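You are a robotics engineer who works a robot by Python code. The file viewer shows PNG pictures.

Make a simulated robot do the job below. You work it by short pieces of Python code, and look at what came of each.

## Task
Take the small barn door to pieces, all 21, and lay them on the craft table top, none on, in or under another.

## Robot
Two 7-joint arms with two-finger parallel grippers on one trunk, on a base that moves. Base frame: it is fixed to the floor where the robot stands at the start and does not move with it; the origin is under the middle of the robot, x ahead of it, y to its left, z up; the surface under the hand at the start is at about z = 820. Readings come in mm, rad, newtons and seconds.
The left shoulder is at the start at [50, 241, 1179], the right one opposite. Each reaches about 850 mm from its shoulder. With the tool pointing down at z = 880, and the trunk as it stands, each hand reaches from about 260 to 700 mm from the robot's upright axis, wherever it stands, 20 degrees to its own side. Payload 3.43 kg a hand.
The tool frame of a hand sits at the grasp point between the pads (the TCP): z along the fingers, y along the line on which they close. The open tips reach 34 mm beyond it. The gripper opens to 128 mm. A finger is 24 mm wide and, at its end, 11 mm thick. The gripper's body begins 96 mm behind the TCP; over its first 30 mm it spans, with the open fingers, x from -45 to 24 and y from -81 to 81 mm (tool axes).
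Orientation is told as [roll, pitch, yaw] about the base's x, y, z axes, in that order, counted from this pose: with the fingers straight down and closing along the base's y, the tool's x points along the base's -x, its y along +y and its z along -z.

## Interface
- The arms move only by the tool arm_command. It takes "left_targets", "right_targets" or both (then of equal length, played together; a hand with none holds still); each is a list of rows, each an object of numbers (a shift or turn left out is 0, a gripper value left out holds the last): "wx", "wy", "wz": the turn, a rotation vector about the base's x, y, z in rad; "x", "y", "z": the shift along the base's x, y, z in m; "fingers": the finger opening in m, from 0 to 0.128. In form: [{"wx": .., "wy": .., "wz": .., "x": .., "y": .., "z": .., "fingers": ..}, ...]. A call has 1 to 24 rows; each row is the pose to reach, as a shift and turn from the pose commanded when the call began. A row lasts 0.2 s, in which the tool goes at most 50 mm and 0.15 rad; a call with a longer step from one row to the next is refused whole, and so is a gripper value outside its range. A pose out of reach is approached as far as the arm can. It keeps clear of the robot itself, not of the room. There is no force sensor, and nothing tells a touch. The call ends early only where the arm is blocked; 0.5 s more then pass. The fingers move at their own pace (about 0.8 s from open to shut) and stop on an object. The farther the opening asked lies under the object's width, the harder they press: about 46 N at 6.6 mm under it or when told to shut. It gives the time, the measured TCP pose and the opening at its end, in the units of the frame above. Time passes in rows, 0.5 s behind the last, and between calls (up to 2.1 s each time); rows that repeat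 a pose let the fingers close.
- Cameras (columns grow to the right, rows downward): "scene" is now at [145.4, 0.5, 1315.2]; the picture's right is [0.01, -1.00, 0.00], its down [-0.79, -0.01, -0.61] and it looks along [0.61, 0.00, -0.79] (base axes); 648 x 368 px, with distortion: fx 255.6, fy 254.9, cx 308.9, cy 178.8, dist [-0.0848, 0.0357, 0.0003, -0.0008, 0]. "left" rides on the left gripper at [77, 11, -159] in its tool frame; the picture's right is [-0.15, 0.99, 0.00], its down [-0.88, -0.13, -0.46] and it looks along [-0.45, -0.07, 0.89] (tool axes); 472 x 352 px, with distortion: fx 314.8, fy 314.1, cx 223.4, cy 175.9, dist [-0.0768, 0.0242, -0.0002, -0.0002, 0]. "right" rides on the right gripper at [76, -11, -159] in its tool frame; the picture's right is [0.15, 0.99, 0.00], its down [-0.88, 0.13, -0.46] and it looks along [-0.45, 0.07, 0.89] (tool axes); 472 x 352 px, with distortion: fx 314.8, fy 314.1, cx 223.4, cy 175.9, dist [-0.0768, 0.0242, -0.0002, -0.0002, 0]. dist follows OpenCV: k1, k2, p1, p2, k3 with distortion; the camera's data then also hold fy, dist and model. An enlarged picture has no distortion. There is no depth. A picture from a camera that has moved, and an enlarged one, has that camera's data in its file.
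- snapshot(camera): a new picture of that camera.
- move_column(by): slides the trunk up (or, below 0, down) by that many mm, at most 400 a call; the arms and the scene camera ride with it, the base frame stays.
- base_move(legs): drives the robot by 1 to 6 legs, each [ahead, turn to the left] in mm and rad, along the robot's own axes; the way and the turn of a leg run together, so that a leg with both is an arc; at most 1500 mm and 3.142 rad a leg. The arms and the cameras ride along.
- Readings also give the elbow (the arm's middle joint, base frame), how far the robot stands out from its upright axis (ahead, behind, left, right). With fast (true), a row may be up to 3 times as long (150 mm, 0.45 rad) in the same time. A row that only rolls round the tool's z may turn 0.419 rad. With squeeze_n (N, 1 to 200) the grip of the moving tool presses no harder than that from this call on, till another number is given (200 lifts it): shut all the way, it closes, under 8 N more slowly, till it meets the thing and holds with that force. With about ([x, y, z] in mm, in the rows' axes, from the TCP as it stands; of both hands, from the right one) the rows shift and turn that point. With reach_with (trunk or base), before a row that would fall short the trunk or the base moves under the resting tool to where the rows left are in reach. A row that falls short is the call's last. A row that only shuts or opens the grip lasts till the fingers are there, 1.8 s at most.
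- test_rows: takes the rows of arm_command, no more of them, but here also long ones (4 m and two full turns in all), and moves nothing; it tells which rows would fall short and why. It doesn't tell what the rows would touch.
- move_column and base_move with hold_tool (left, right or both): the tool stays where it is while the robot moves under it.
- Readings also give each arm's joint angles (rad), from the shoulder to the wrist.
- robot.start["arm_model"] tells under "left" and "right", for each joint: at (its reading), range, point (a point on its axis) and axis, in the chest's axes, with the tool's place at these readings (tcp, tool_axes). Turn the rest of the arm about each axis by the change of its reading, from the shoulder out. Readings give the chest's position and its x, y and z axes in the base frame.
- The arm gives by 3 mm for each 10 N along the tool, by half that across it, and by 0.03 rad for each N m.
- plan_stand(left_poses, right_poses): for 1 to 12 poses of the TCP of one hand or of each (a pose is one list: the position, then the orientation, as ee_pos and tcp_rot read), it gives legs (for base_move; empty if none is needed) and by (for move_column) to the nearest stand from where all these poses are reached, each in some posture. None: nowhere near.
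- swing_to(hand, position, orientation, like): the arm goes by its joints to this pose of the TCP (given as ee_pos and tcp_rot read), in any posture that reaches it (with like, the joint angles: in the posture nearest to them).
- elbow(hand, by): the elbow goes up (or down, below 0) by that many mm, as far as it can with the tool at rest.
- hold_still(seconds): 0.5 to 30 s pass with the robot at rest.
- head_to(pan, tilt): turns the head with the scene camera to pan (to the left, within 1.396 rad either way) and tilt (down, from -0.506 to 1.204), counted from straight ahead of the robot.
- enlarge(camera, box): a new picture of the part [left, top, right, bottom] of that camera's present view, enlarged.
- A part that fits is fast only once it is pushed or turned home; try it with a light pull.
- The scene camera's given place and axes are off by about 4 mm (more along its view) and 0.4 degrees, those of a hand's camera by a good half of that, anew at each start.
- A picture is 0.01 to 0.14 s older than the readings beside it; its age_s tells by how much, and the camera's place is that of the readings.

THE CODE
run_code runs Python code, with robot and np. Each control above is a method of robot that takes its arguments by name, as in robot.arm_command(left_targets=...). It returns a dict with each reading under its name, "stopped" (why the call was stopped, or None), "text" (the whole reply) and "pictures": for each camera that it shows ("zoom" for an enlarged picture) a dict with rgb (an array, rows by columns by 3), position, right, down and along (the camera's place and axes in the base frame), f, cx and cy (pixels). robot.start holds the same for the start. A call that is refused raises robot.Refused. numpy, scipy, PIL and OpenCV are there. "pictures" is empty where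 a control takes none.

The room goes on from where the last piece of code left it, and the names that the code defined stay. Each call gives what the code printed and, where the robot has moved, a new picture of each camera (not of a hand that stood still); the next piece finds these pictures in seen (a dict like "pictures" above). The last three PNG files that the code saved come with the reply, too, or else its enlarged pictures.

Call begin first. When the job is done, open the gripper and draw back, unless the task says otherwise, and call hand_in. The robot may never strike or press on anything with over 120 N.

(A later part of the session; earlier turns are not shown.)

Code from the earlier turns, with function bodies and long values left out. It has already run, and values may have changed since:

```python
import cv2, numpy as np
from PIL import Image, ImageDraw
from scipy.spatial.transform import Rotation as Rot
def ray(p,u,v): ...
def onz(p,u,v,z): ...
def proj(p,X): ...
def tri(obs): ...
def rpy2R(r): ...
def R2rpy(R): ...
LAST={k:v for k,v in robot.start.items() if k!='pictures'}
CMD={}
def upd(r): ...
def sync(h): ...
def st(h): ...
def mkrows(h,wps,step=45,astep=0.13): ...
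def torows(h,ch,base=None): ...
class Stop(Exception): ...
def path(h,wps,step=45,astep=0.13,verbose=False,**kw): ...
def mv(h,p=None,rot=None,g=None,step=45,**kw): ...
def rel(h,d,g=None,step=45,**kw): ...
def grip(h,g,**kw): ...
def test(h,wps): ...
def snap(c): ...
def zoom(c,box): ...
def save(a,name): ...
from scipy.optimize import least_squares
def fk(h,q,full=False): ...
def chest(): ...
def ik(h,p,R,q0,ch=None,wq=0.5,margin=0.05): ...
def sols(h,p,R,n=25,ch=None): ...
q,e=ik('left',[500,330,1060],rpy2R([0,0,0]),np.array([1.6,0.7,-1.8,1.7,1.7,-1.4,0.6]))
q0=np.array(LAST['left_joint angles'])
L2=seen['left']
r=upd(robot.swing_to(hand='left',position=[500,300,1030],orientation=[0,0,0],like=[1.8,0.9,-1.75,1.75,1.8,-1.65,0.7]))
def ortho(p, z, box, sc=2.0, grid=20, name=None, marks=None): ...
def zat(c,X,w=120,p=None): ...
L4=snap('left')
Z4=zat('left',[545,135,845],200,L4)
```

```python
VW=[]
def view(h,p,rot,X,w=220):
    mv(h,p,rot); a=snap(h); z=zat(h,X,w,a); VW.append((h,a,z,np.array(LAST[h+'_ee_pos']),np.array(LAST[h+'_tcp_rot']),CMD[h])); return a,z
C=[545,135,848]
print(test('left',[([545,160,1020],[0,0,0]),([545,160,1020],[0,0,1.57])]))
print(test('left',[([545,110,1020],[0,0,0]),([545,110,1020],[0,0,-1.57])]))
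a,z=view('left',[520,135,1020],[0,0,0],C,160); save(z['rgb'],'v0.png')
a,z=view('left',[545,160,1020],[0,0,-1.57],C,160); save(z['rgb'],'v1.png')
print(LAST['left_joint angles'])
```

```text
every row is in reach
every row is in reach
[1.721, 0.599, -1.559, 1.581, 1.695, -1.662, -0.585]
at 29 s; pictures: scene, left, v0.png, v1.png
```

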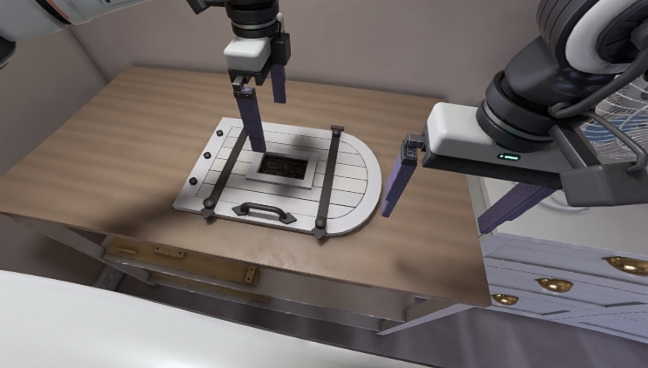

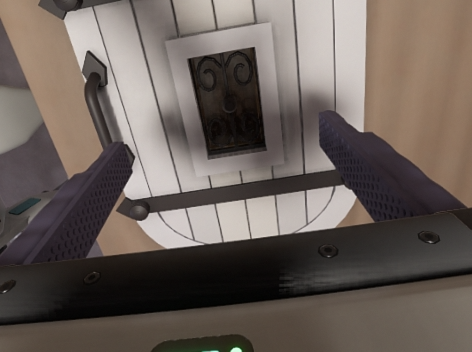

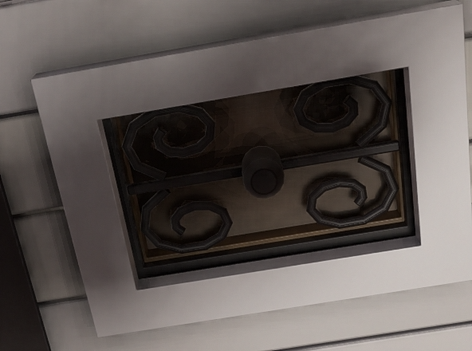

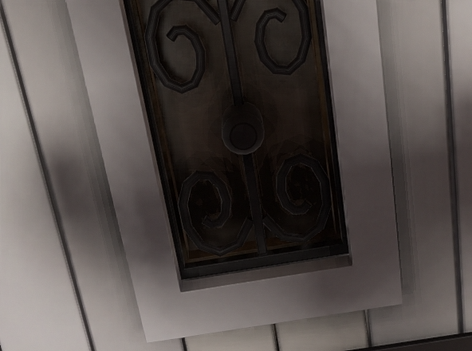

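```python
Zb=zat('left',C,230); save(Zb['rgb'],'v1.png'); VW[-1]=VW[-1][:2]+(Zb,)+VW[-1][3:]
mv('left',[545,160,1020],[0,0,0])
a,z=view('left',[545,130,1020],[0,0,1.57],C,230); save(z['rgb'],'v2.png')
print(LAST['left_joint angles'])
mv('left',[545,160,1020],[0,0,0])
a,z=view('left',[590,190,1020],[0,0,0],C,230); save(z['rgb'],'v3.png')
```

```text
[1.801, 0.508, -1.681, 1.539, 1.773, -1.587, 2.59]
at 39 s; pictures: scene, left, v1.png, v2.png, v3.png
```

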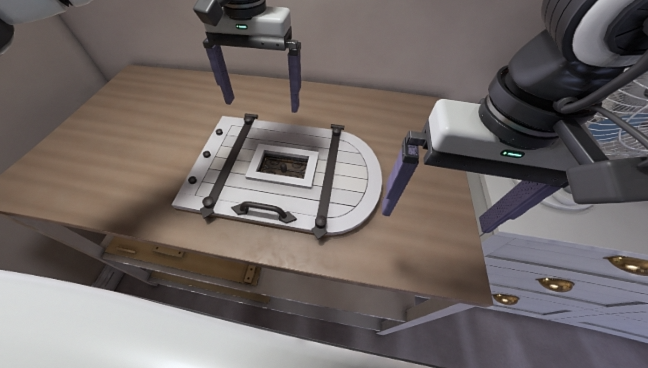

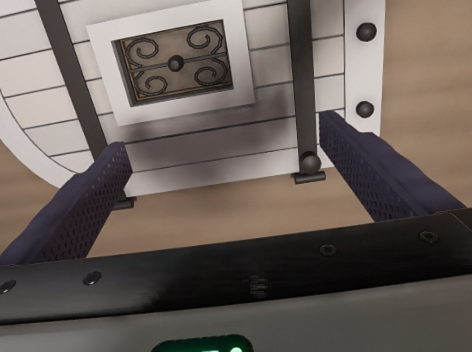

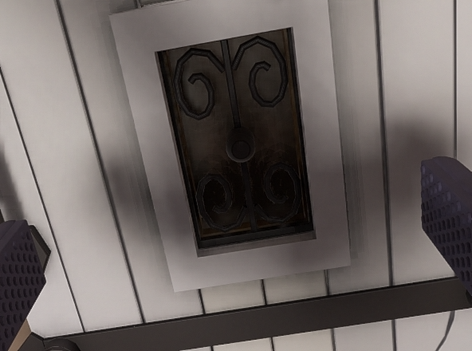

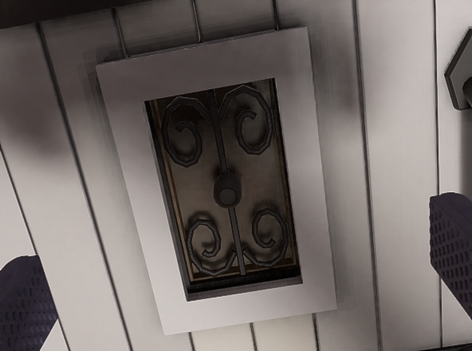

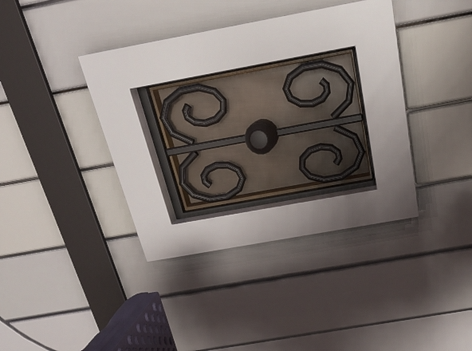

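```python
obs=[(VW[0][2],dict(A=(97,119),B=(409,67),C=(421,245),D=(136,290),K=(263,181))),
(Z4,dict(A=(95,115),B=(424,58),C=(432,250),D=(139,297),K=(270,184))),
(VW[3][2],dict(A=(130,88),B=(355,46),C=(377,190),D=(172,224),K=(259,138))),
(VW[1][2],dict(B=(155,52),C=(292,27),D=(316,239),A=(197,257),K=(240,150))),
(VW[2][2],dict(D=(144,101),A=(275,77),B=(303,283),C=(187,301),K=(227,194)))]
def corr(p,c):
    M=np.stack([p['right'],p['down'],p['along']],1)
    M2=M@Rot.from_rotvec(c[3:6]).as_matrix(); q=dict(p)
    q['position']=np.array(p['position'])+M@c[:3]; q['right'],q['down'],q['along']=M2.T
    return q
names='ABCDK'
X0=np.array([tri([(p,*o[n]) for p,o in obs])[0] for n in names]); print(X0)
for n in names: print(n,tri([(p,*o[n]) for p,o in obs]))
def f(x):
    c=x[:6];X=x[6:21].reshape(5,3);nz=x[21:].reshape(-1,6);r=[c[:3]/2.5,c[3:]/0.004,(nz[:,:3]/0.7).ravel(),(nz[:,3:]/0.0017).ravel()]
    for i,(p,o) in enumerate(obs):
        q=corr(p,c+nz[i]); r.append((proj(q,X)-np.array([o[n] for n in names])).ravel()/0.8)
    return np.concatenate(r)
sol=least_squares(f,np.r_[np.zeros(6),X0.ravel(),np.zeros(6*len(obs))],x_scale=np.r_[[1]*3,[.002]*3,[1]*15,([1]*3+[.002]*3)*len(obs)])
print(sol.x[:3],sol.x[3:6]*1000,sol.x[6:21].reshape(5,3),sol.cost)
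cov=np.linalg.inv(sol.jac.T@sol.jac);print(np.sqrt(np.diag(cov))[:21])
```

```text
[[516.2  87.4 841.4]
 [514.3 202.5 842.3]
 [584.  203.7 842. ]
 [585.5  88.9 843.2]
 [550.2 145.2 836.4]]
A (array([516.2,  87.4, 841.4]), [0.8, 1.2, 3.5, 2.7, 2.8])
B (array([514.3, 202.5, 842.3]), [0.7, 2.2, 3.6, 2.3, 2.0])
C (array([584. , 203.7, 842. ]), [0.8, 1.9, 3.4, 2.5, 1.8])
D (array([585.5,  88.9, 843.2]), [0.8, 0.8, 3.1, 2.7, 1.1])
K (array([550.2, 145.2, 836.4]), [0.8, 1.7, 3.4, 2.6, 2.3])
[0.5 2.8 1.3] [-1.6  3.   2.8] [[517.9  90.7 853.5]
 [516.2 201.6 854.4]
 [583.4 202.7 853.7]
 [584.7  92.  855.2]
 [550.8 146.4 848.9]] 16.87774782459932
[1.1 1.6 2.3 0.  0.  0.  0.7 0.8 3.9 0.7 0.7 3.9 0.7 0.7 3.9 0.7 0.8 3.9 0.5 0.5 4. ]
at 39 s; pictures: none, as the robot has not moved
```

```python
a,z=view('left',[430,200,960],[0,-0.45,0],C,200); save(z['rgb'],'v4.png')
a,z=view('left',[530,290,960],[0,-0.45,-1.4],C,200); save(z['rgb'],'v5.png')
mv('left',[520,300,1000],[0,0,0])
a=snap('left'); pe=np.array(LAST['left_ee_pos']);Re=rpy2R(LAST['left_tcp_rot'])
print(proj(a,[pe+Re@np.array([x,y,34]) for y in (-64,64) for x in (12,-12)]))
ZF=zoom('left',[100,60,360,254]); 
print(proj(ZF,[pe+Re@np.array([x,y,34]) for y in (-64,64) for x in (12,-12)]))
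save(cv2.resize(ZF['rgb'],None,fx=2,fy=2,interpolation=cv2.INTER_CUBIC),'v6.png'); PF=(pe,Re)
```

```text
[[126.3 143.5]
 [136.  175.4]
 [321.5 115.8]
 [321.9 150.3]]
[[ 50.8 152.2]
 [ 68.5 209.1]
 [398.6 102.5]
 [398.9 164.3]]
at 45 s; pictures: scene, left, v4.png, v5.png, v6.png
```

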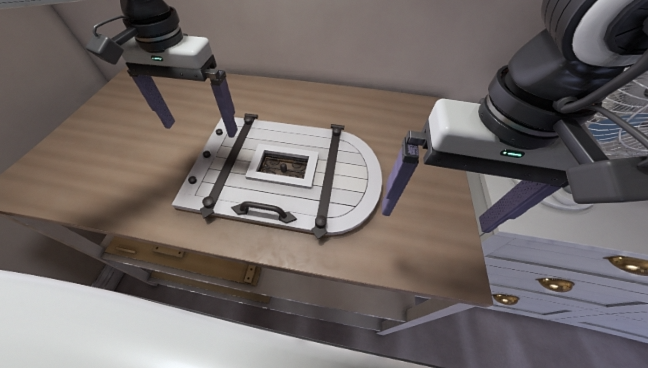

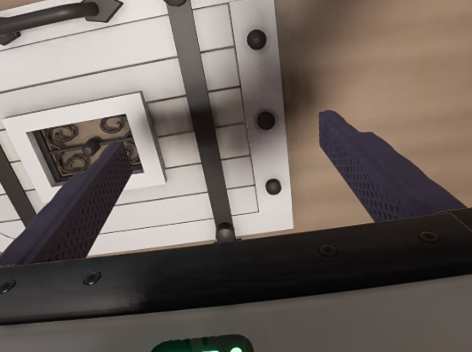

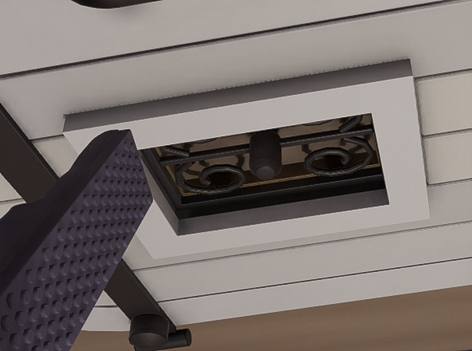

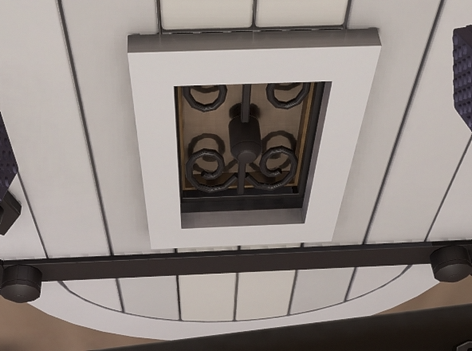

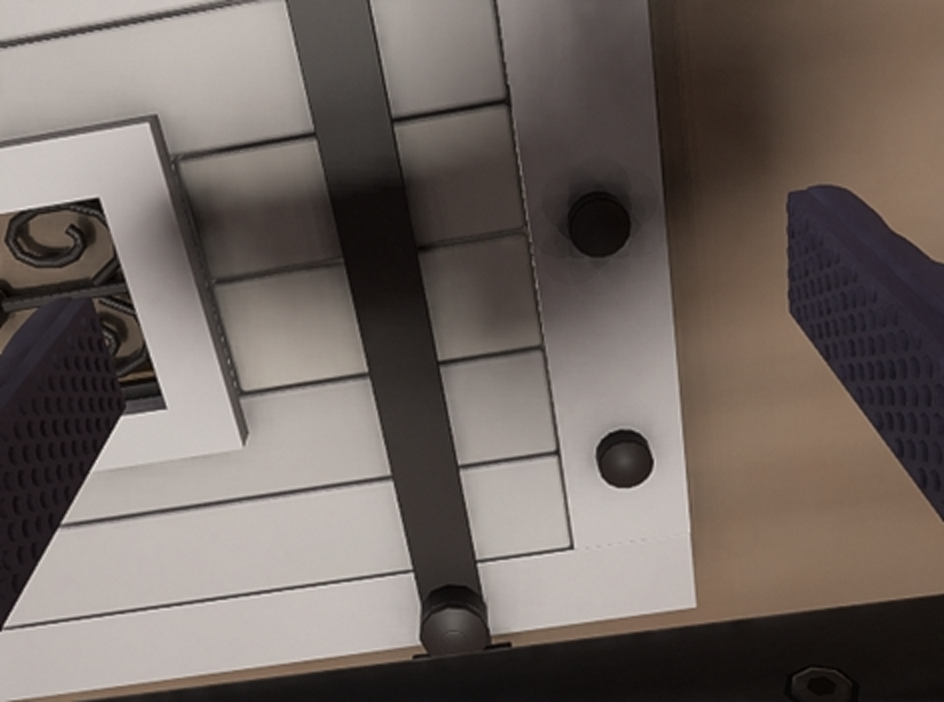

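```python
obs+=[(VW[4][2],dict(B=(372,113),C=(389,204),D=(177,235),K=(265,173))),(VW[5][2],dict(B=(174,85),C=(331,81),D=(305,223),A=(181,228),K=(246,156)))]
tips=np.array([PF[0]+PF[1]@np.array([x,y,34]) for y in (-64,64) for x in (12,-12)])
tipuv=np.array([(46.5,148),(63,205),(394.5,97.5),(395,157.5)])
def f(x):
    c=x[:6];X=x[6:21].reshape(5,3);nz=x[21:].reshape(-1,6);r=[c[:3]/2.5,c[3:]/0.004,(nz[:,:3]/0.7).ravel(),(nz[:,3:]/0.0017).ravel()]
    for i,(p,o) in enumerate(obs):
        q=corr(p,c+nz[i]); idx=[names.index(n) for n in o]; r.append((proj(q,X[idx])-np.array(list(o.values()))).ravel()/0.8)
    r.append((proj(corr(ZF,c),tips)-tipuv).ravel()/1.5)
    return np.concatenate(r)
sol=least_squares(f,np.r_[np.zeros(6),X0.ravel(),np.zeros(6*len(obs))],x_scale=np.r_[[1]*3,[.002]*3,[1]*15,([1]*3+[.002]*3)*len(obs)])
print(sol.x[:3],sol.x[3:6]*1000,sol.x[6:21].reshape(5,3),sol.cost)
cov=np.linalg.inv(sol.jac.T@sol.jac);print(np.sqrt(np.diag(cov))[:21])
print(sol.x[21:].reshape(-1,6)*[1,1,1,1000,1000,1000])
CAL={'left':sol.x[:6],'right':np.zeros(6),'scene':np.zeros(6)}
WIN=sol.x[6:21].reshape(5,3)
ortho(corr(L2,CAL['left']),842,(380,720,-100,400),2,name='o.png')
```

```text
[1.1 0.9 0.8] [-5.1  1.6  3.5] [[517.5  90.6 851.2]
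 [516.1 202.3 851.7]
 [583.5 203.1 851.8]
 [585.1  91.6 851.9]
 [550.6 146.6 847.1]] 25.866247396145436
[0.7 0.6 0.8 0.  0.  0.  0.5 0.5 1.2 0.4 0.4 0.9 0.5 0.5 1.  0.5 0.5 1.2 0.4 0.4 1.1]
[[ 0.4  0.1  0.3 -0.1  0.7  1.1]
 [-0.9  0.3  0.7 -0.6 -1.4  0. ]
 [ 0.7 -0.4  0.1  0.8  1.3  0.3]
 [-0.1  0.3  0.  -0.7 -0.2 -0. ]
 [-0.2  0.6 -0.5 -0.8 -0.5  0.1]
 [-0.3  0.4 -0.3 -1.2 -0.6 -0.2]
 [-0.6 -0.3 -0.   0.5 -0.5 -0.8]]
at 45 s; pictures: o.png
```

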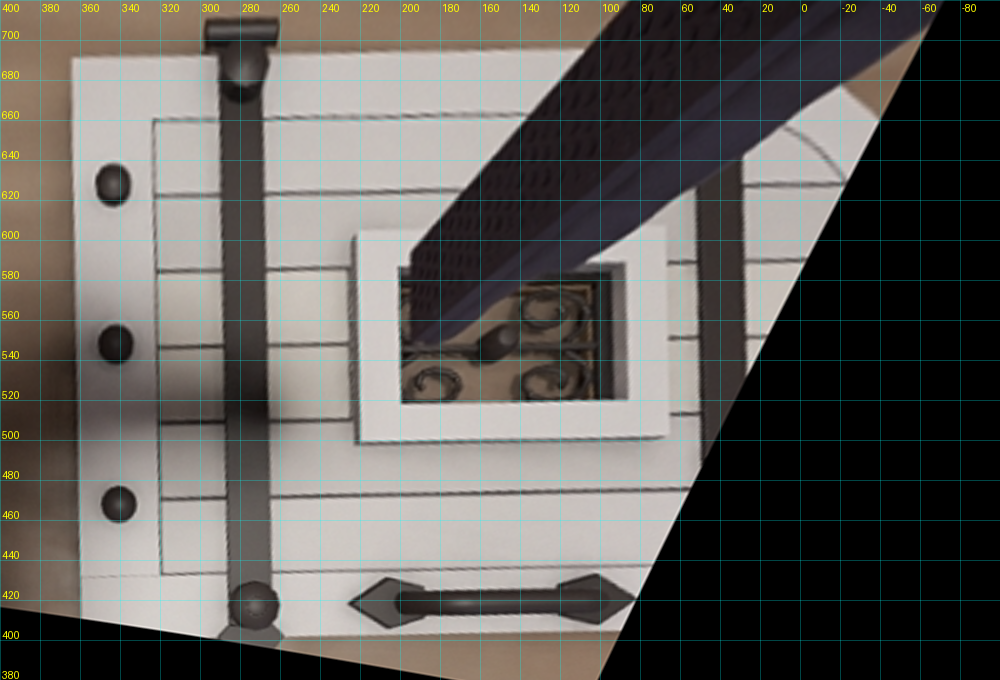

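```python
def csnap(c):
    return corr(snap(c),CAL[c])
def czat(c,X,w=120):
    a=csnap(c); return corr(zat(c,X,w,a),CAL[c])
def big(p,name,k=2): save(cv2.resize(p['rgb'],None,fx=k,fy=k,interpolation=cv2.INTER_CUBIC),name)
mv('left',[440,430,930],[0,-0.6,-1.4],verbose=True)
A1=czat('left',[445,310,846],170); big(A1,'a1.png')
mv('left',[430,400,990],[0,0,0]);mv('left',[440,310,950],[0,0,0])
A2=czat('left',[445,310,846],170); big(A2,'a2.png')
```

```text
left pos [439.3 430.1 930.3] rot [-0.001, -0.604, -1.405] w 128.1 (cmd [440. 430. 930.])
at 52 s; pictures: scene, left, a1.png, a2.png
```

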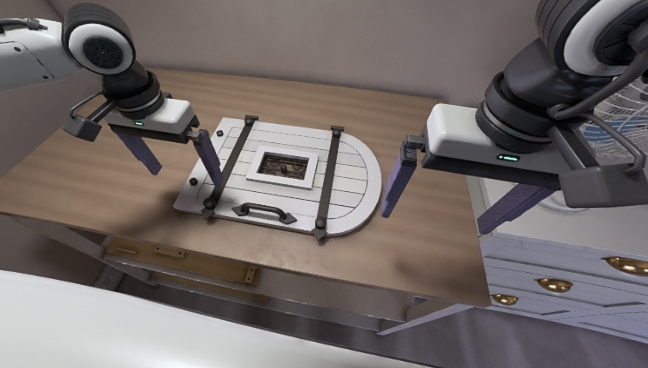

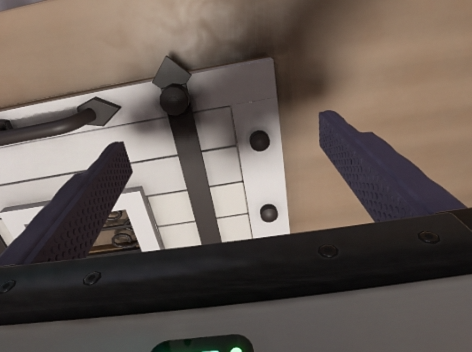

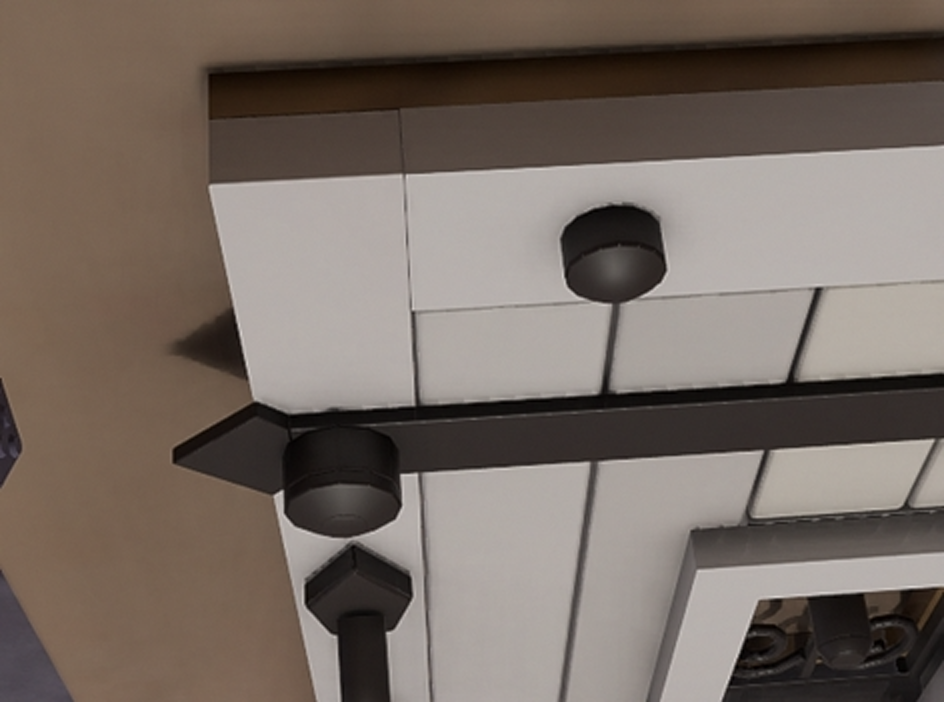

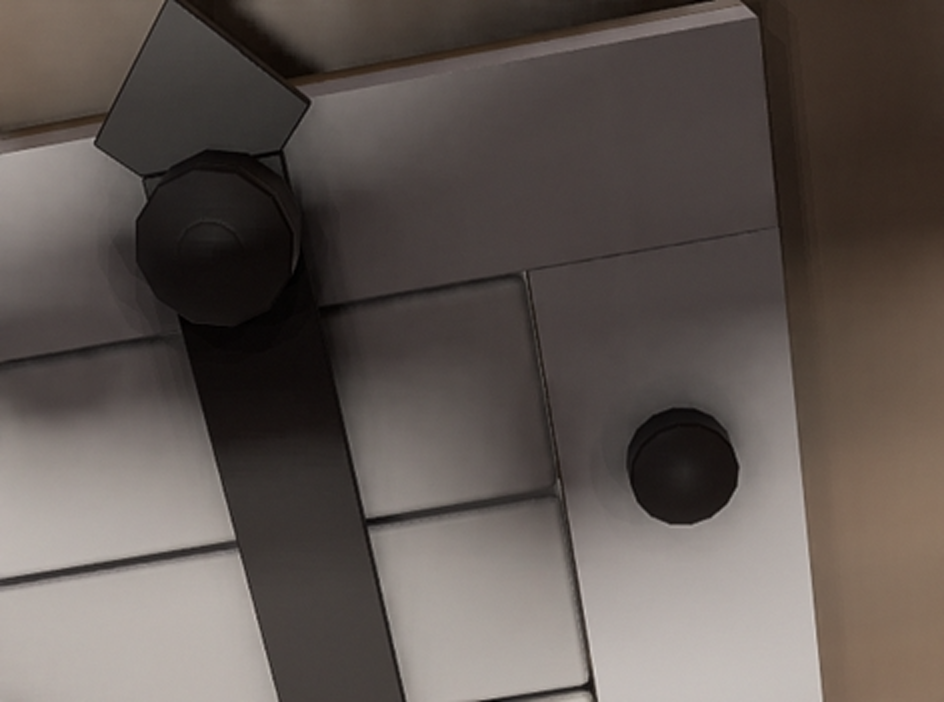

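```python
def T2(*a): 
    X,e=tri([(p,u/2,v/2) for p,u,v in a]); return X,e
print('corner',T2((A1,211,184),(A2,759,16)))
print('seam',T2((A1,405,174),(A2,778,227)))
print('inner',T2((A1,414,310),(A2,526,271)))
print('bolt top',T2((A1,343,519),(A2,210,250)))
print('strap side',T2((A1,256,419),(A2,307,104)))
print('stud rim centre',T2((A1,615,272),(A2,683,472)))
def zon(p,u,v,xy):
    o,d=ray(p,u,v); t=np.dot(np.array(xy)-o[:2],d[:2])/np.dot(d[:2],d[:2]); return o+d*t
c=T2((A1,211,184),(A2,759,16))[0]
print(zon(A1,210/2,120/2,c[:2]),zon(A1,209/2,73/2,c[:2]))
```

```text
corner (array([401.4, 359.5, 842.1]), [0.0, 0.0])
seam (array([432.8, 359.8, 842. ]), [0.2, 0.2])
inner (array([433.7, 319.8, 841.7]), [0.0, 0.0])
bolt top (array([418.1, 274.9, 860.8]), [0.1, 0.1])
strap side (array([402.5, 291.4, 846.3]), [0.0, 0.0])
stud rim centre (array([468.2, 340.4, 849.6]), [0.2, 0.2])
[401.2 359.5 828.9] [401.1 359.5 818.8]
at 52 s; pictures: none, as the robot has not moved
```

```python
YD=0.012
mv('left',[418.1,274.9,915],[0,0,YD],g=42)
mv('left',[418.1,274.9,882.5],step=12,verbose=True)
B1=czat('left',[418,275,850],130); big(B1,'a1.png')
```

```text
left pos [416.  275.6 882.5] rot [0.0, -0.001, 0.011] w 41.7 (cmd [418.1 274.9 882.5])
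at 54 s; pictures: scene, left, a1.png
```

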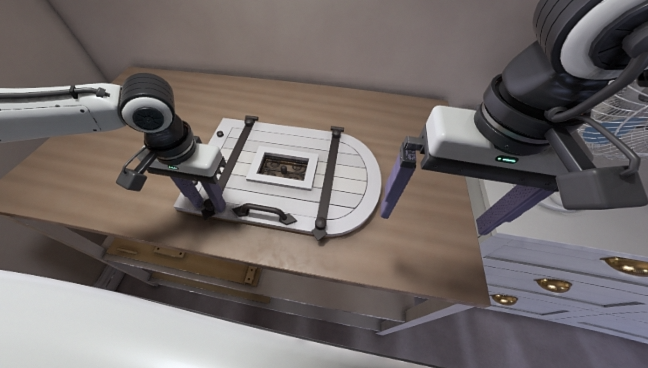

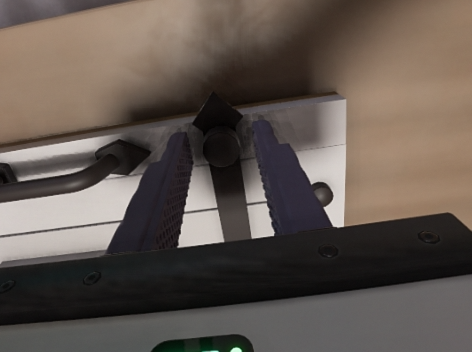

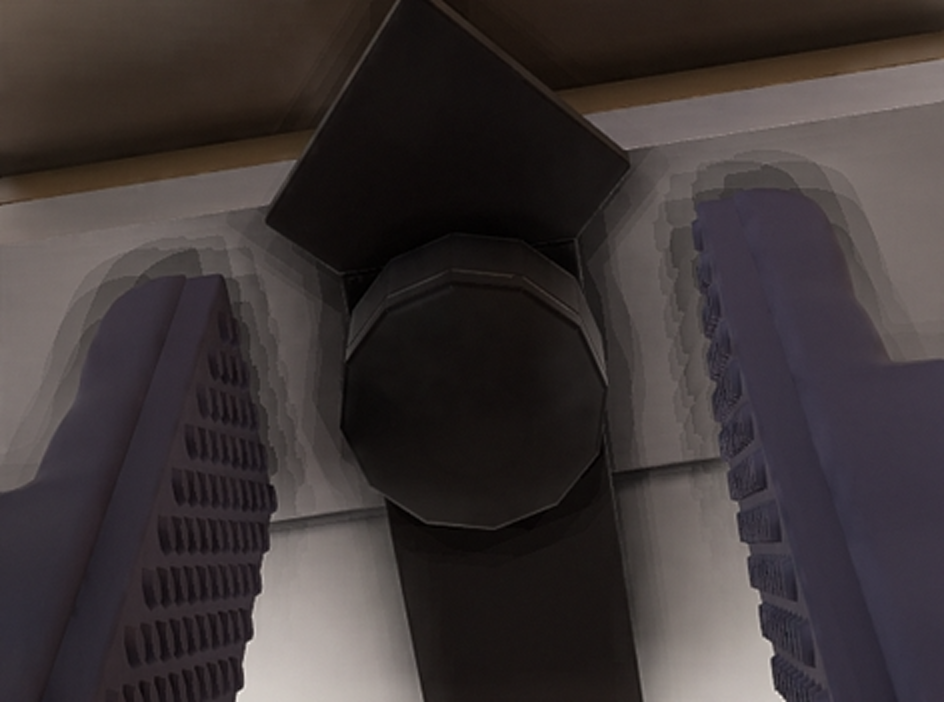

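```python
print(grip('left',0,squeeze_n=25)); path('left',[(None,None,0)]*3); print(st('left'))
S_a=zoom('scene',[150,170,250,227])
rel('left',[0,0,5],step=2.5); print(st('left'))
S_b=zoom('scene',[150,170,250,227])
B2=czat('left',[418,275,850],200)
```

```text
23.1
left pos [415.9 275.3 882.6] rot [0.0, -0.001, 0.011] w 23.1 (cmd [418.1 274.9 882.5])
left pos [417.1 275.5 883.5] rot [-0.003, 0.003, 0.01] w 22.9 (cmd [418.1 274.9 887.5])
at 57 s; pictures: scene, left, 098_zoom.png, 100_zoom.png, 102_zoom.png
```

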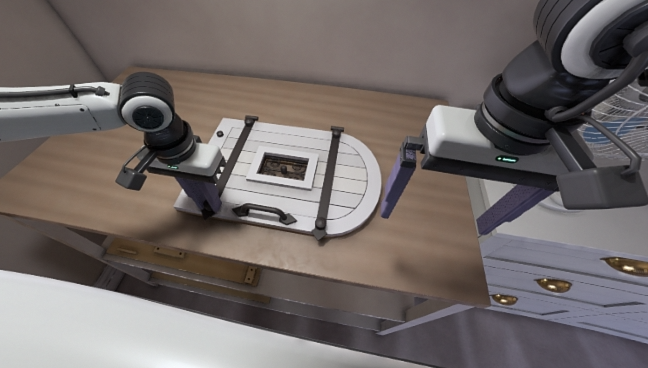

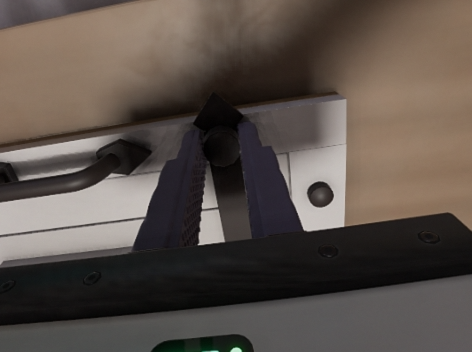

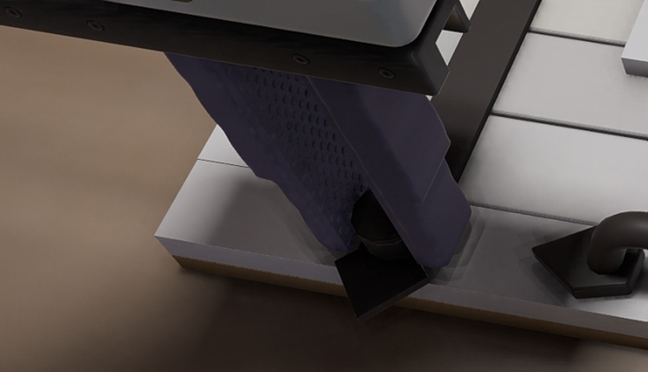

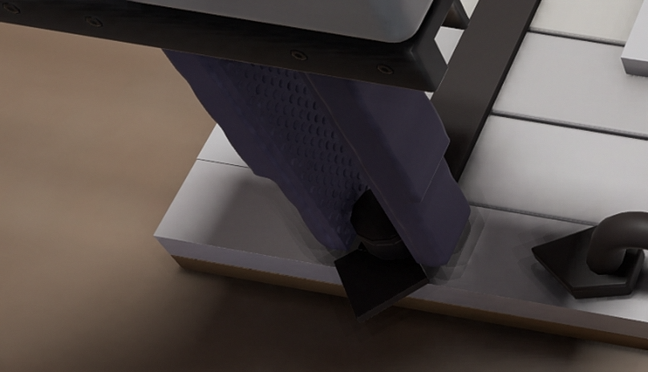

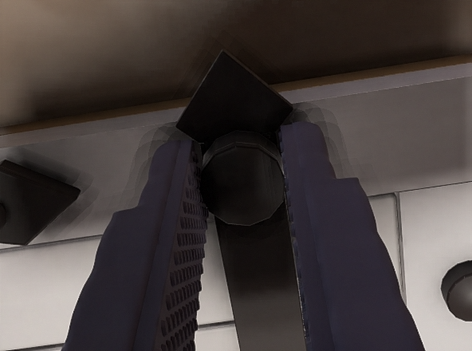

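```python
mv('left',[418.1,274.9,883.5])
Ba=czat('left',[418,275,850],110)
mv('left',None,[0,0,YD+0.26],astep=0.07); print(st('left'),LAST['left_joint angles'])
Bb=czat('left',[418,275,850],110)
def gam(p,g=0.5,k=2): return cv2.resize((255*(p['rgb']/255.)**g).astype(np.uint8),None,fx=k,fy=k,interpolation=cv2.INTER_CUBIC)
save(np.hstack([gam(Ba,k=1),gam(Bb,k=1)]),'a1.png')
```

```text
left pos [417.2 275.4 883.8] rot [0.001, -0.001, 0.269] w 23.0 (cmd [418.1 274.9 883.5]) [1.433, 1.143, -1.656, 2.138, 1.408, -1.428, 1.279]
at 59 s; pictures: scene, left, a1.png
```

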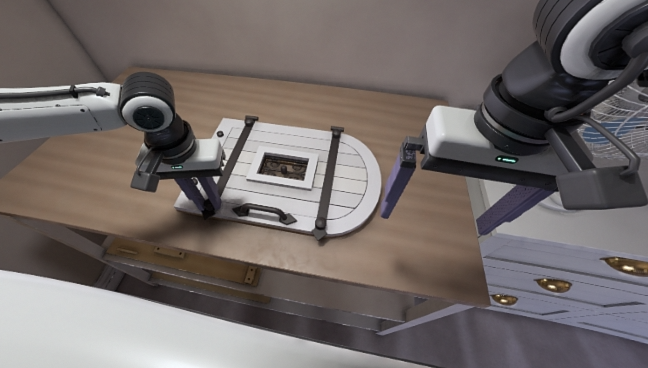

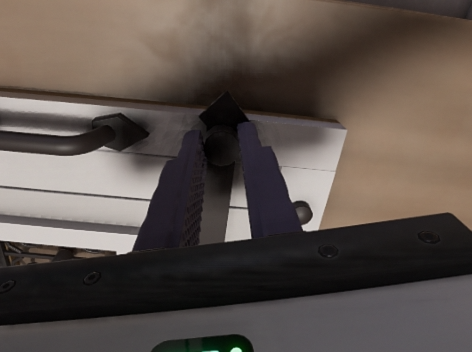

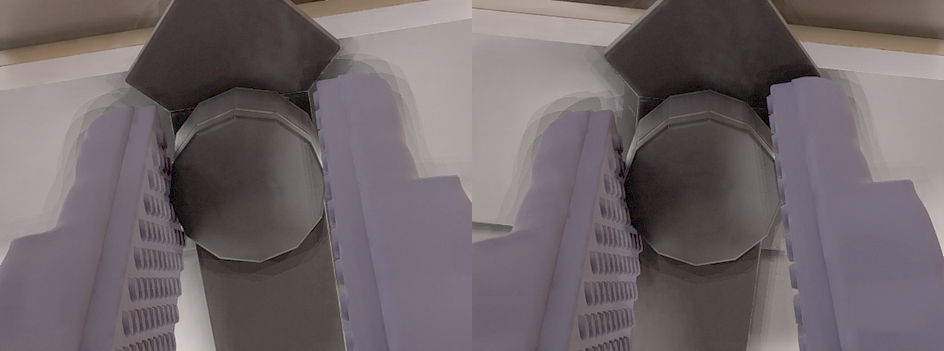

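```python
mv('left',None,[0,0,YD],astep=0.07)
print(test('right',[([465,0,960],[0,0,0.7]),([465,90,930],[0,0,1.57]),([465,90,872],None)]))
```

```text
right hand would fall short: row 2, 3 (row 2: joint 7 at its end (1 is at the shoulder); short by 27.0 mm and 0.244 rad; another posture of the arm reaches the last pose; with reach_with the robot looks for a place from which the rows are in reach)
at 60 s; pictures: scene, left
```

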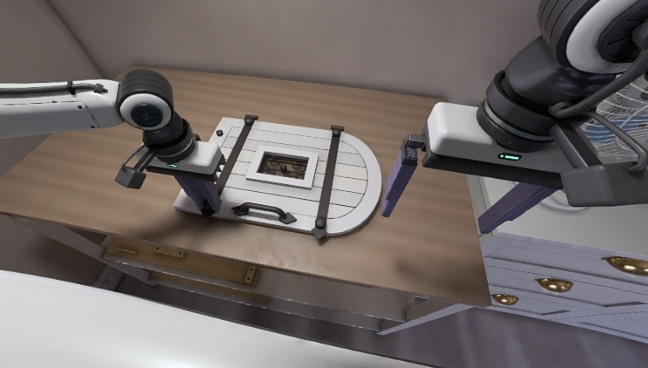

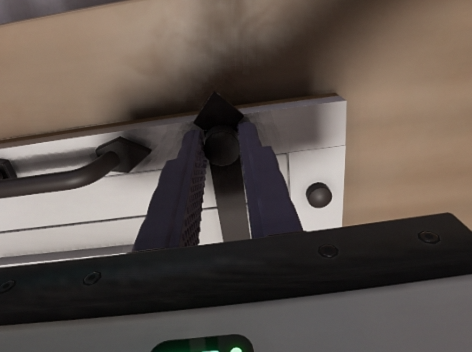

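```python
def tcp_for_tip(tip,rot):
    R=rpy2R(rot); return np.array(tip,float)-R[:,2]*34
rot=[0,-0.3,1.05]
pH=tcp_for_tip([468,115,842+3.5],rot); print(pH)
print(test('right',[([430,-20,980],[0,-0.1,0.6]),(pH+[0,0,40],rot),(pH-[0,0,5],None)]))
```

```text
[463.  106.3 878. ]
every row is in reach
at 60 s; pictures: scene
```

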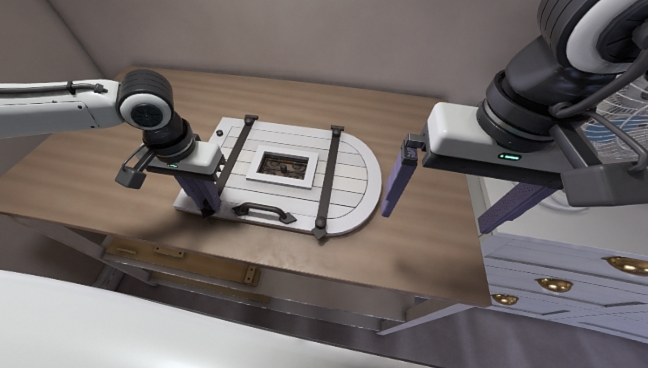

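```python
path('right',[([430,-20,980],[0,-0.1,0.6],0),(pH+[0,0,40],rot,0)],verbose=True)
mv('right',pH+[0,0,8],step=15,verbose=True)
for dz in (2,-1,-4):
    mv('right',pH+[0,0,dz],step=3,verbose=True)
print(st('left'))
```

```text
right pos [463.6 103.8 915.5] rot [-0.004, -0.297, 1.053] w 0.1 (cmd [463.  106.3 918. ])
right pos [463.5 103.9 884.3] rot [-0.002, -0.297, 1.053] w 0.1 (cmd [463.  106.3 886. ])
right pos [463.9 104.3 880.1] rot [-0.004, -0.299, 1.053] w 0.1 (cmd [463.  106.3 880. ])
right pos [463.9 104.3 880. ] rot [0.0, -0.301, 1.053] w 0.1 (cmd [463.  106.3 877. ])
right pos [463.9 104.5 879.9] rot [-0.003, -0.301, 1.053] w 0.1 (cmd [463.  106.3 874. ])
left pos [417.2 275.4 883.7] rot [0.002, 0.002, 0.012] w 23.0 (cmd [418.1 274.9 883.5])
at 65 s; pictures: scene, right
```

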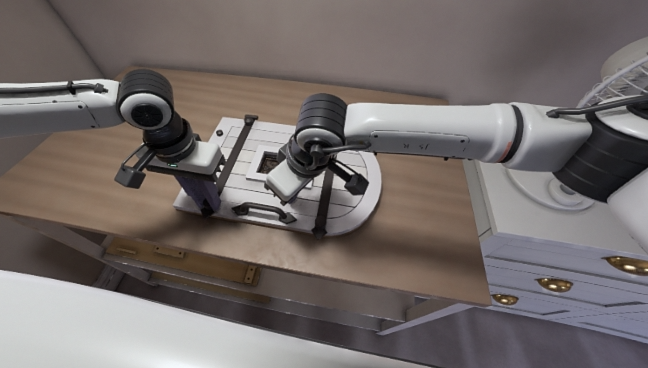

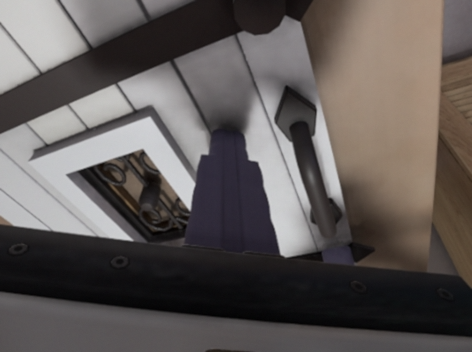

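```python
mv('left',[418.1,274.9,883.0],g=0,squeeze_n=200); path('left',[(None,None,0)]*3); print(st('left'))
for i in range(5):
    rel('left',[0,0,2.0]); print(st('left'),LAST['right_ee_pos'])
    if LAST['left_ee_pos'][2]>887: break
S_b=zoom('scene',[150,170,250,227])
B2=czat('left',[418,275,850],200)
```

```text
left pos [417.1 275.4 883.7] rot [0.003, -0.002, 0.012] w 22.8 (cmd [418.1 274.9 883. ])
left pos [417.1 275.3 883.7] rot [0.003, -0.003, 0.015] w 22.8 (cmd [418.1 274.9 885. ]) [463.9, 104.7, 879.9]
left pos [417.1 275.3 883.7] rot [0.003, -0.001, 0.015] w 22.8 (cmd [418.1 274.9 887. ]) [464.0, 104.7, 879.8]
left pos [417.1 275.3 883.7] rot [0.003, -0.001, 0.015] w 22.8 (cmd [418.1 274.9 889. ]) [464.0, 104.8, 879.8]
left pos [417.1 275.3 883.7] rot [0.003, -0.001, 0.015] w 22.8 (cmd [418.1 274.9 891. ]) [464.1, 104.8, 879.8]
left pos [417.  274.9 885.3] rot [0.002, 0.004, 0.016] w 22.5 (cmd [418.1 274.9 893. ]) [463.3, 105.5, 879.9]
at 69 s; pictures: scene, 129_zoom.png, 131_zoom.png
```

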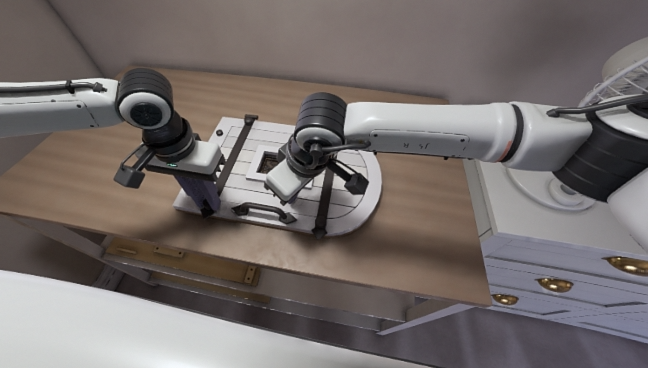

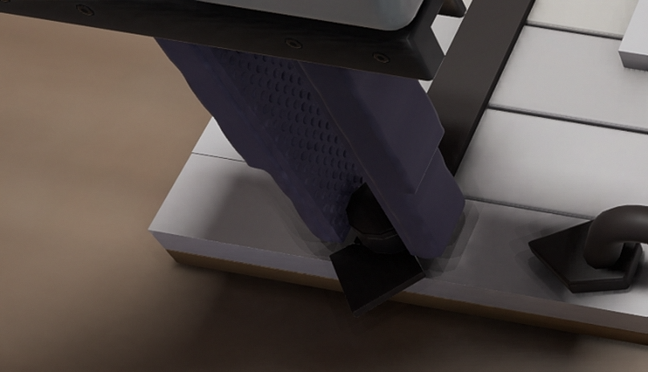

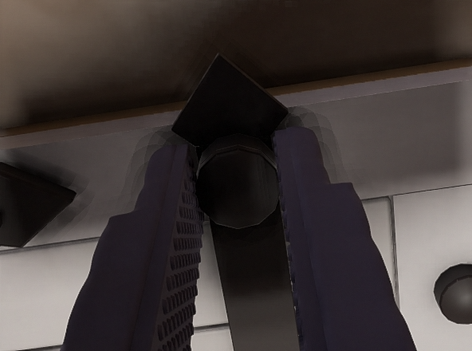

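```python
mv('left',[418.1,274.9,884.0],step=4); print(st('left'))
ims=[gam(czat('left',[418,275,852],80),k=1)]
for a in (0.06,0.12,0.18):
    mv('left',None,[0,0,YD+a],astep=0.07); print(a+YD,st('left'),LAST['left_joint angles'][6])
    ims.append(gam(czat('left',[418,275,852],80),k=1))
save(np.vstack([np.hstack(ims[:2]),np.hstack(ims[2:])]),'a1.png')
```

```text
left pos [416.9 274.9 885.4] rot [0.002, 0.002, 0.016] w 22.3 (cmd [418.1 274.9 884. ])
0.072 left pos [416.8 274.9 885.4] rot [0.005, -0.003, 0.062] w 22.3 (cmd [418.1 274.9 884. ]) 1.075
0.132 left pos [416.8 274.9 885.4] rot [0.003, -0.003, 0.12] w 22.3 (cmd [418.1 274.9 884. ]) 1.136
0.192 left pos [416.8 274.9 885.5] rot [0.003, -0.003, 0.185] w 22.3 (cmd [418.1 274.9 884. ]) 1.197
at 71 s; pictures: scene, left, a1.png
```

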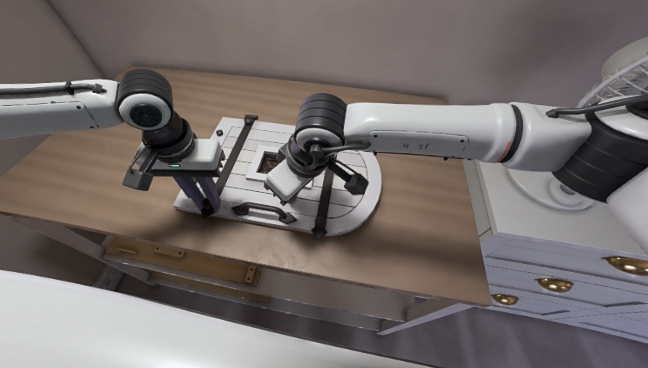

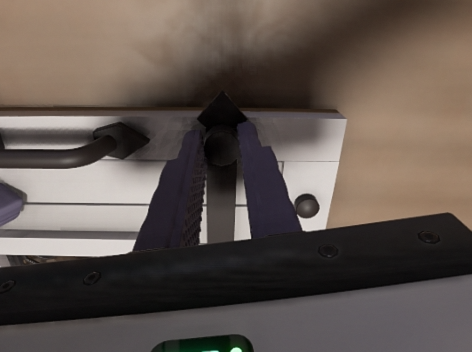

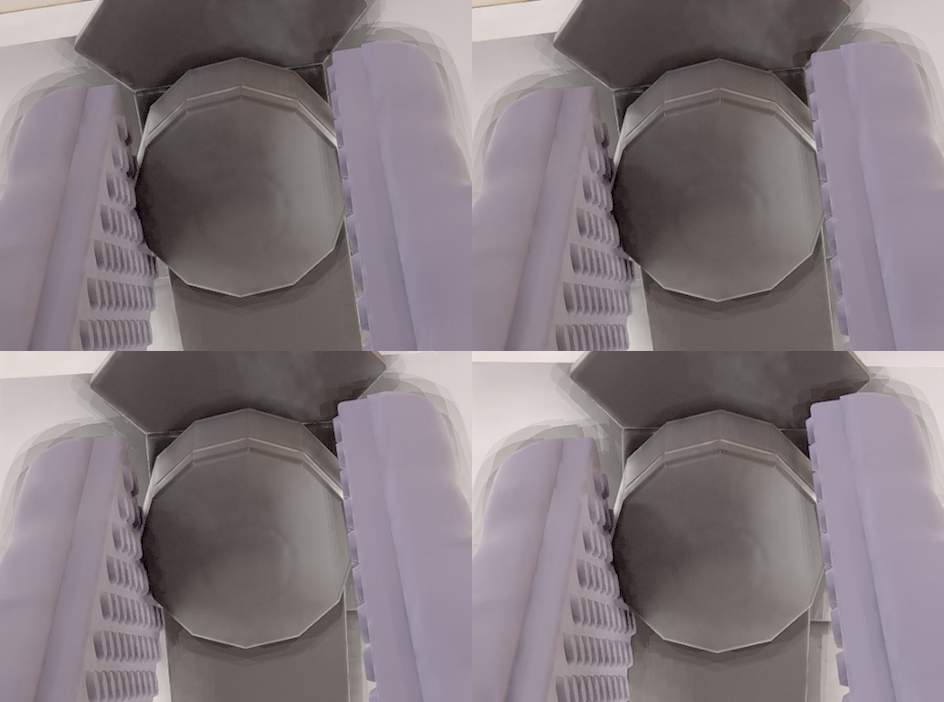

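```python
mv('left',[417.6,274.9,886.0])
for a in (0.6,1.0,1.4,1.8):
    mv('left',None,[0,0,a],astep=0.2); print(a,st('left'),LAST['left_joint angles'][6])
    if LAST['left_ee_pos'][2]>CMD['left'][0][2]-0.5: rel('left',[0,0,LAST['left_ee_pos'][2]+0.5-CMD['left'][0][2]])
z=czat('left',[418,275,852],120); save(gam(z),'a1.png')
S_b=zoom('scene',[150,170,250,227])
```

```text
0.6 left pos [416.7 274.8 885.5] rot [0.0, -0.005, 0.599] w 22.2 (cmd [417.6 274.9 886. ]) 1.618
1.0 left pos [416.8 274.6 885.6] rot [-0.001, -0.005, 0.998] w 22.2 (cmd [417.6 274.9 886. ]) 2.014
1.4 left pos [416.9 274.6 885.6] rot [-0.003, -0.006, 1.4] w 22.2 (cmd [417.6 274.9 886.1]) 2.416
1.8 left pos [417.  274.6 885.7] rot [-0.006, 0.0, 1.797] w 22.2 (cmd [417.6 274.9 886.1]) 2.808
at 76 s; pictures: scene, left, a1.png
```

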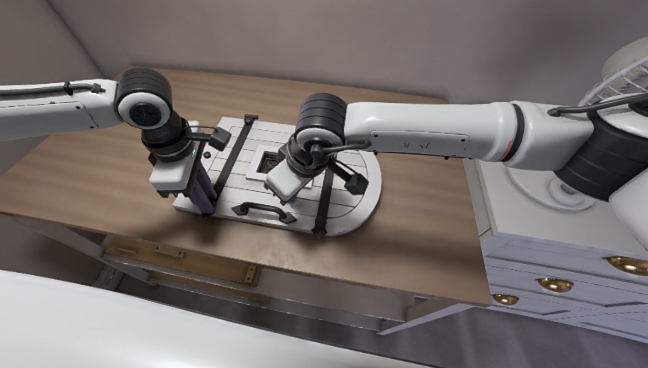

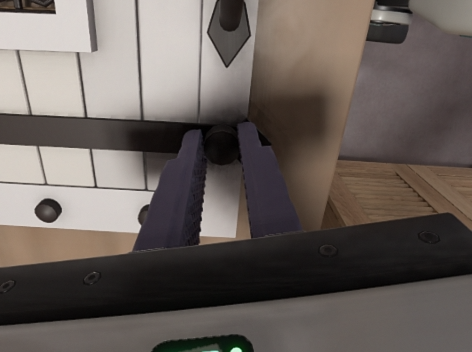

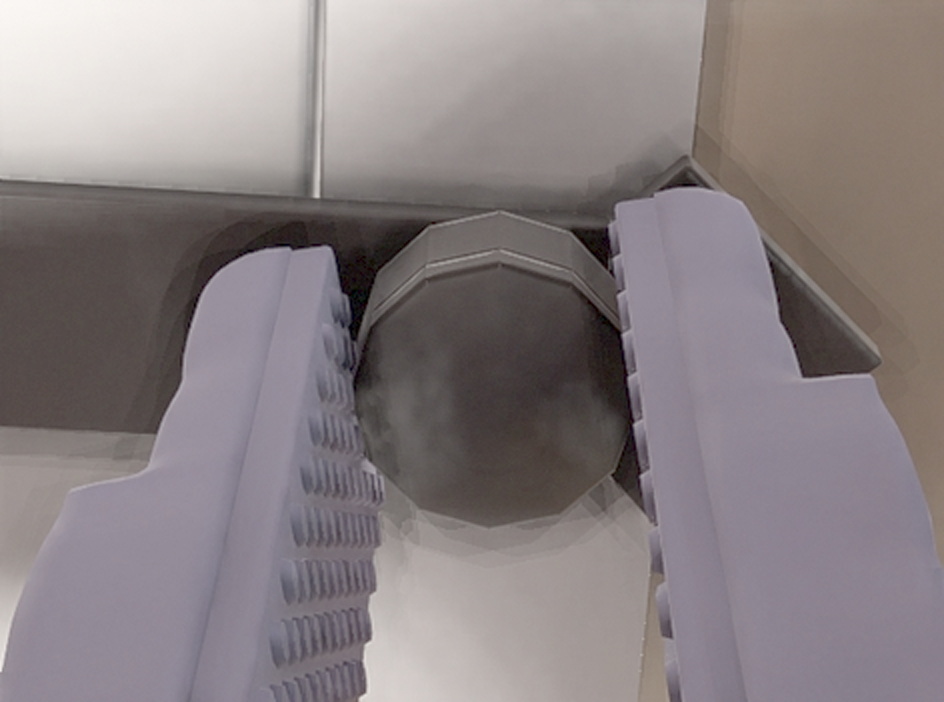

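```python
for i in range(3):
    rel('left',[0,0,1.5]); print(st('left'),LAST['right_ee_pos'])
S_b=zoom('scene',[160,175,240,222])
```

```text
left pos [417.  274.6 885.7] rot [-0.006, 0.0, 1.799] w 22.2 (cmd [417.6 274.9 887.7]) [463.5, 106.0, 879.9]
left pos [417.1 274.6 885.7] rot [-0.004, 0.0, 1.799] w 22.2 (cmd [417.6 274.9 889.2]) [463.6, 106.0, 879.9]
left pos [417.  274.7 885.8] rot [-0.004, 0.002, 1.799] w 22.2 (cmd [417.6 274.9 890.7]) [463.6, 106.0, 879.9]
at 77 s; pictures: scene, 160_zoom.png
```

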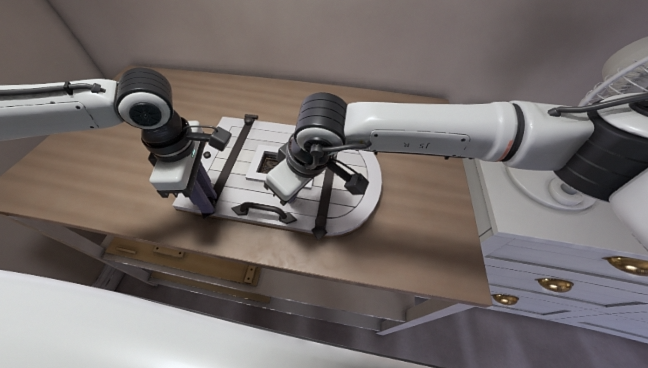

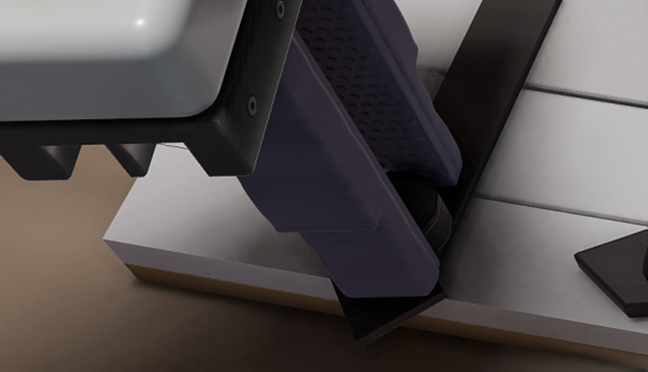

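```python
def spin(h,ang,stepa=0.4,g=None,**kw):
    p0,Rr=CMD[h]; ax=-Rr[:,2]
    n=int(np.ceil(abs(ang)/stepa))
    rows=[]
    for i in range(1,n+1):
        v=ax*ang*i/n; row=dict(wx=float(v[0]),wy=float(v[1]),wz=float(v[2]))
        if g is not None: row['fingers']=g/1000
        rows.append(row)
    r=upd(robot.arm_command(**{h+'_targets':rows},**kw))
    if r['stopped']:
        sync(h); print('STOPPED',r['text']); raise Stop(r['stopped'])
    CMD[h]=(p0,Rot.from_rotvec(ax*ang).as_matrix()@Rr)
    err=Rot.from_matrix(rpy2R(LAST[h+'_tcp_rot'])@CMD[h][1].T).magnitude()
    if err>0.06:
        print('ROT OFF',err,r['text']); sync(h); raise Stop('rot')
    return r
mv('left',[417.6,274.9,886.0],step=3)
grip('left',36); mv('left',[417.8,274.8,883.5],step=3)
spin('left',-5.5); print(st('left'),LAST['left_joint angles'])
grip('left',0); path('left',[(None,None,0)]*2); print(st('left'))
rel('left',[0,0,1.5])
for i in range(3):
    spin('left',5.5/3); print(st('left'),LAST['left_joint angles'][6])
```

```text
left pos [417.9 275.2 883.8] rot [-0.004, 0.003, 2.582] w 36.5 (cmd [417.8 274.8 883.5]) [1.553, 1.141, -1.785, 2.149, 1.435, -1.382, -2.681]
left pos [416.  273.9 883.8] rot [-0.001, -0.003, 2.584] w 23.0 (cmd [417.8 274.8 883.5])
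left pos [416.1 273.6 884.1] rot [-0.002, -0.002, -1.869] w 23.0 (cmd [417.8 274.8 885. ]) -0.86
left pos [417.5 274.5 884.5] rot [0.0, -0.002, -0.033] w 23.0 (cmd [417.8 274.8 885. ]) 0.974
left pos [417.2 274.7 884.8] rot [0.0, -0.006, 1.801] w 23.0 (cmd [417.8 274.8 885. ]) 2.805
at 88 s; pictures: scene
```

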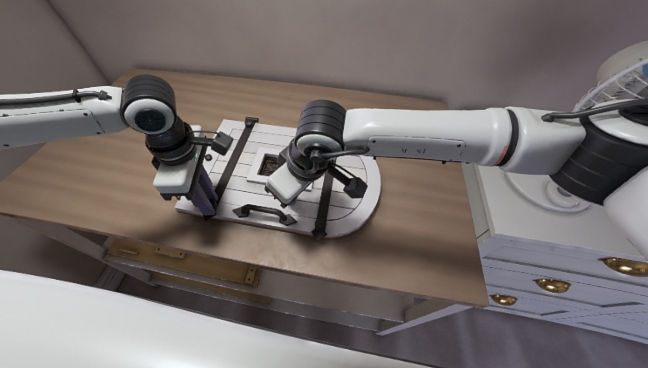

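```python
def zr(h): return LAST[h+'_ee_pos'][2]
def stroke(h,xy,zg,ang=5.5,op=36,back=True):
    if back:
        # relax pull, open, turn back
        mv(h,[xy[0],xy[1],CMD[h][0][2]-1.5],g=op,step=3); path(h,[(None,None,op)])
        mv(h,[xy[0],xy[1],zg],step=3)
        spin(h,-ang)
    grip(h,0); path(h,[(None,None,0)]*1)
    z0=zr(h); w0=LAST[h+'_gripper_width']
    rel(h,[0,0,2.5])
    spin(h,ang)
    z1=zr(h)
    rel(h,[0,0,1.5]); z2=zr(h)
    print(f"grip w {w0} z0 {z0} after {z1} pull {z2} xy {LAST[h+'_ee_pos'][:2]} w {LAST[h+'_gripper_width']} q7 {LAST[h+'_joint angles'][6]}")
    free=(z2-z0)>2.6
    if not free: rel(h,[0,0,-1.5])
    return free,z1-z0
zg=884.3
for k in range(4):
    free,dz=stroke('left',(417.8,274.8),zg)
    if free: break
    zg+=1.05
print(free,zg)
S_b=zoom('scene',[160,175,240,222])
```

```text
grip w 22.5 z0 885.5 after 886.3 pull 886.3 xy [417.4, 276.0] w 22.5 q7 2.806
grip w 22.4 z0 886.3 after 886.2 pull 886.2 xy [416.6, 275.8] w 22.4 q7 2.81
grip w 22.7 z0 885.8 after 887.6 pull 887.7 xy [417.3, 275.1] w 22.7 q7 2.808
grip w 23.0 z0 887.5 after 890.3 pull 891.5 xy [416.1, 274.9] w 23.0 q7 2.806
True 887.4499999999998
at 129 s; pictures: scene, left, 212_zoom.png
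```

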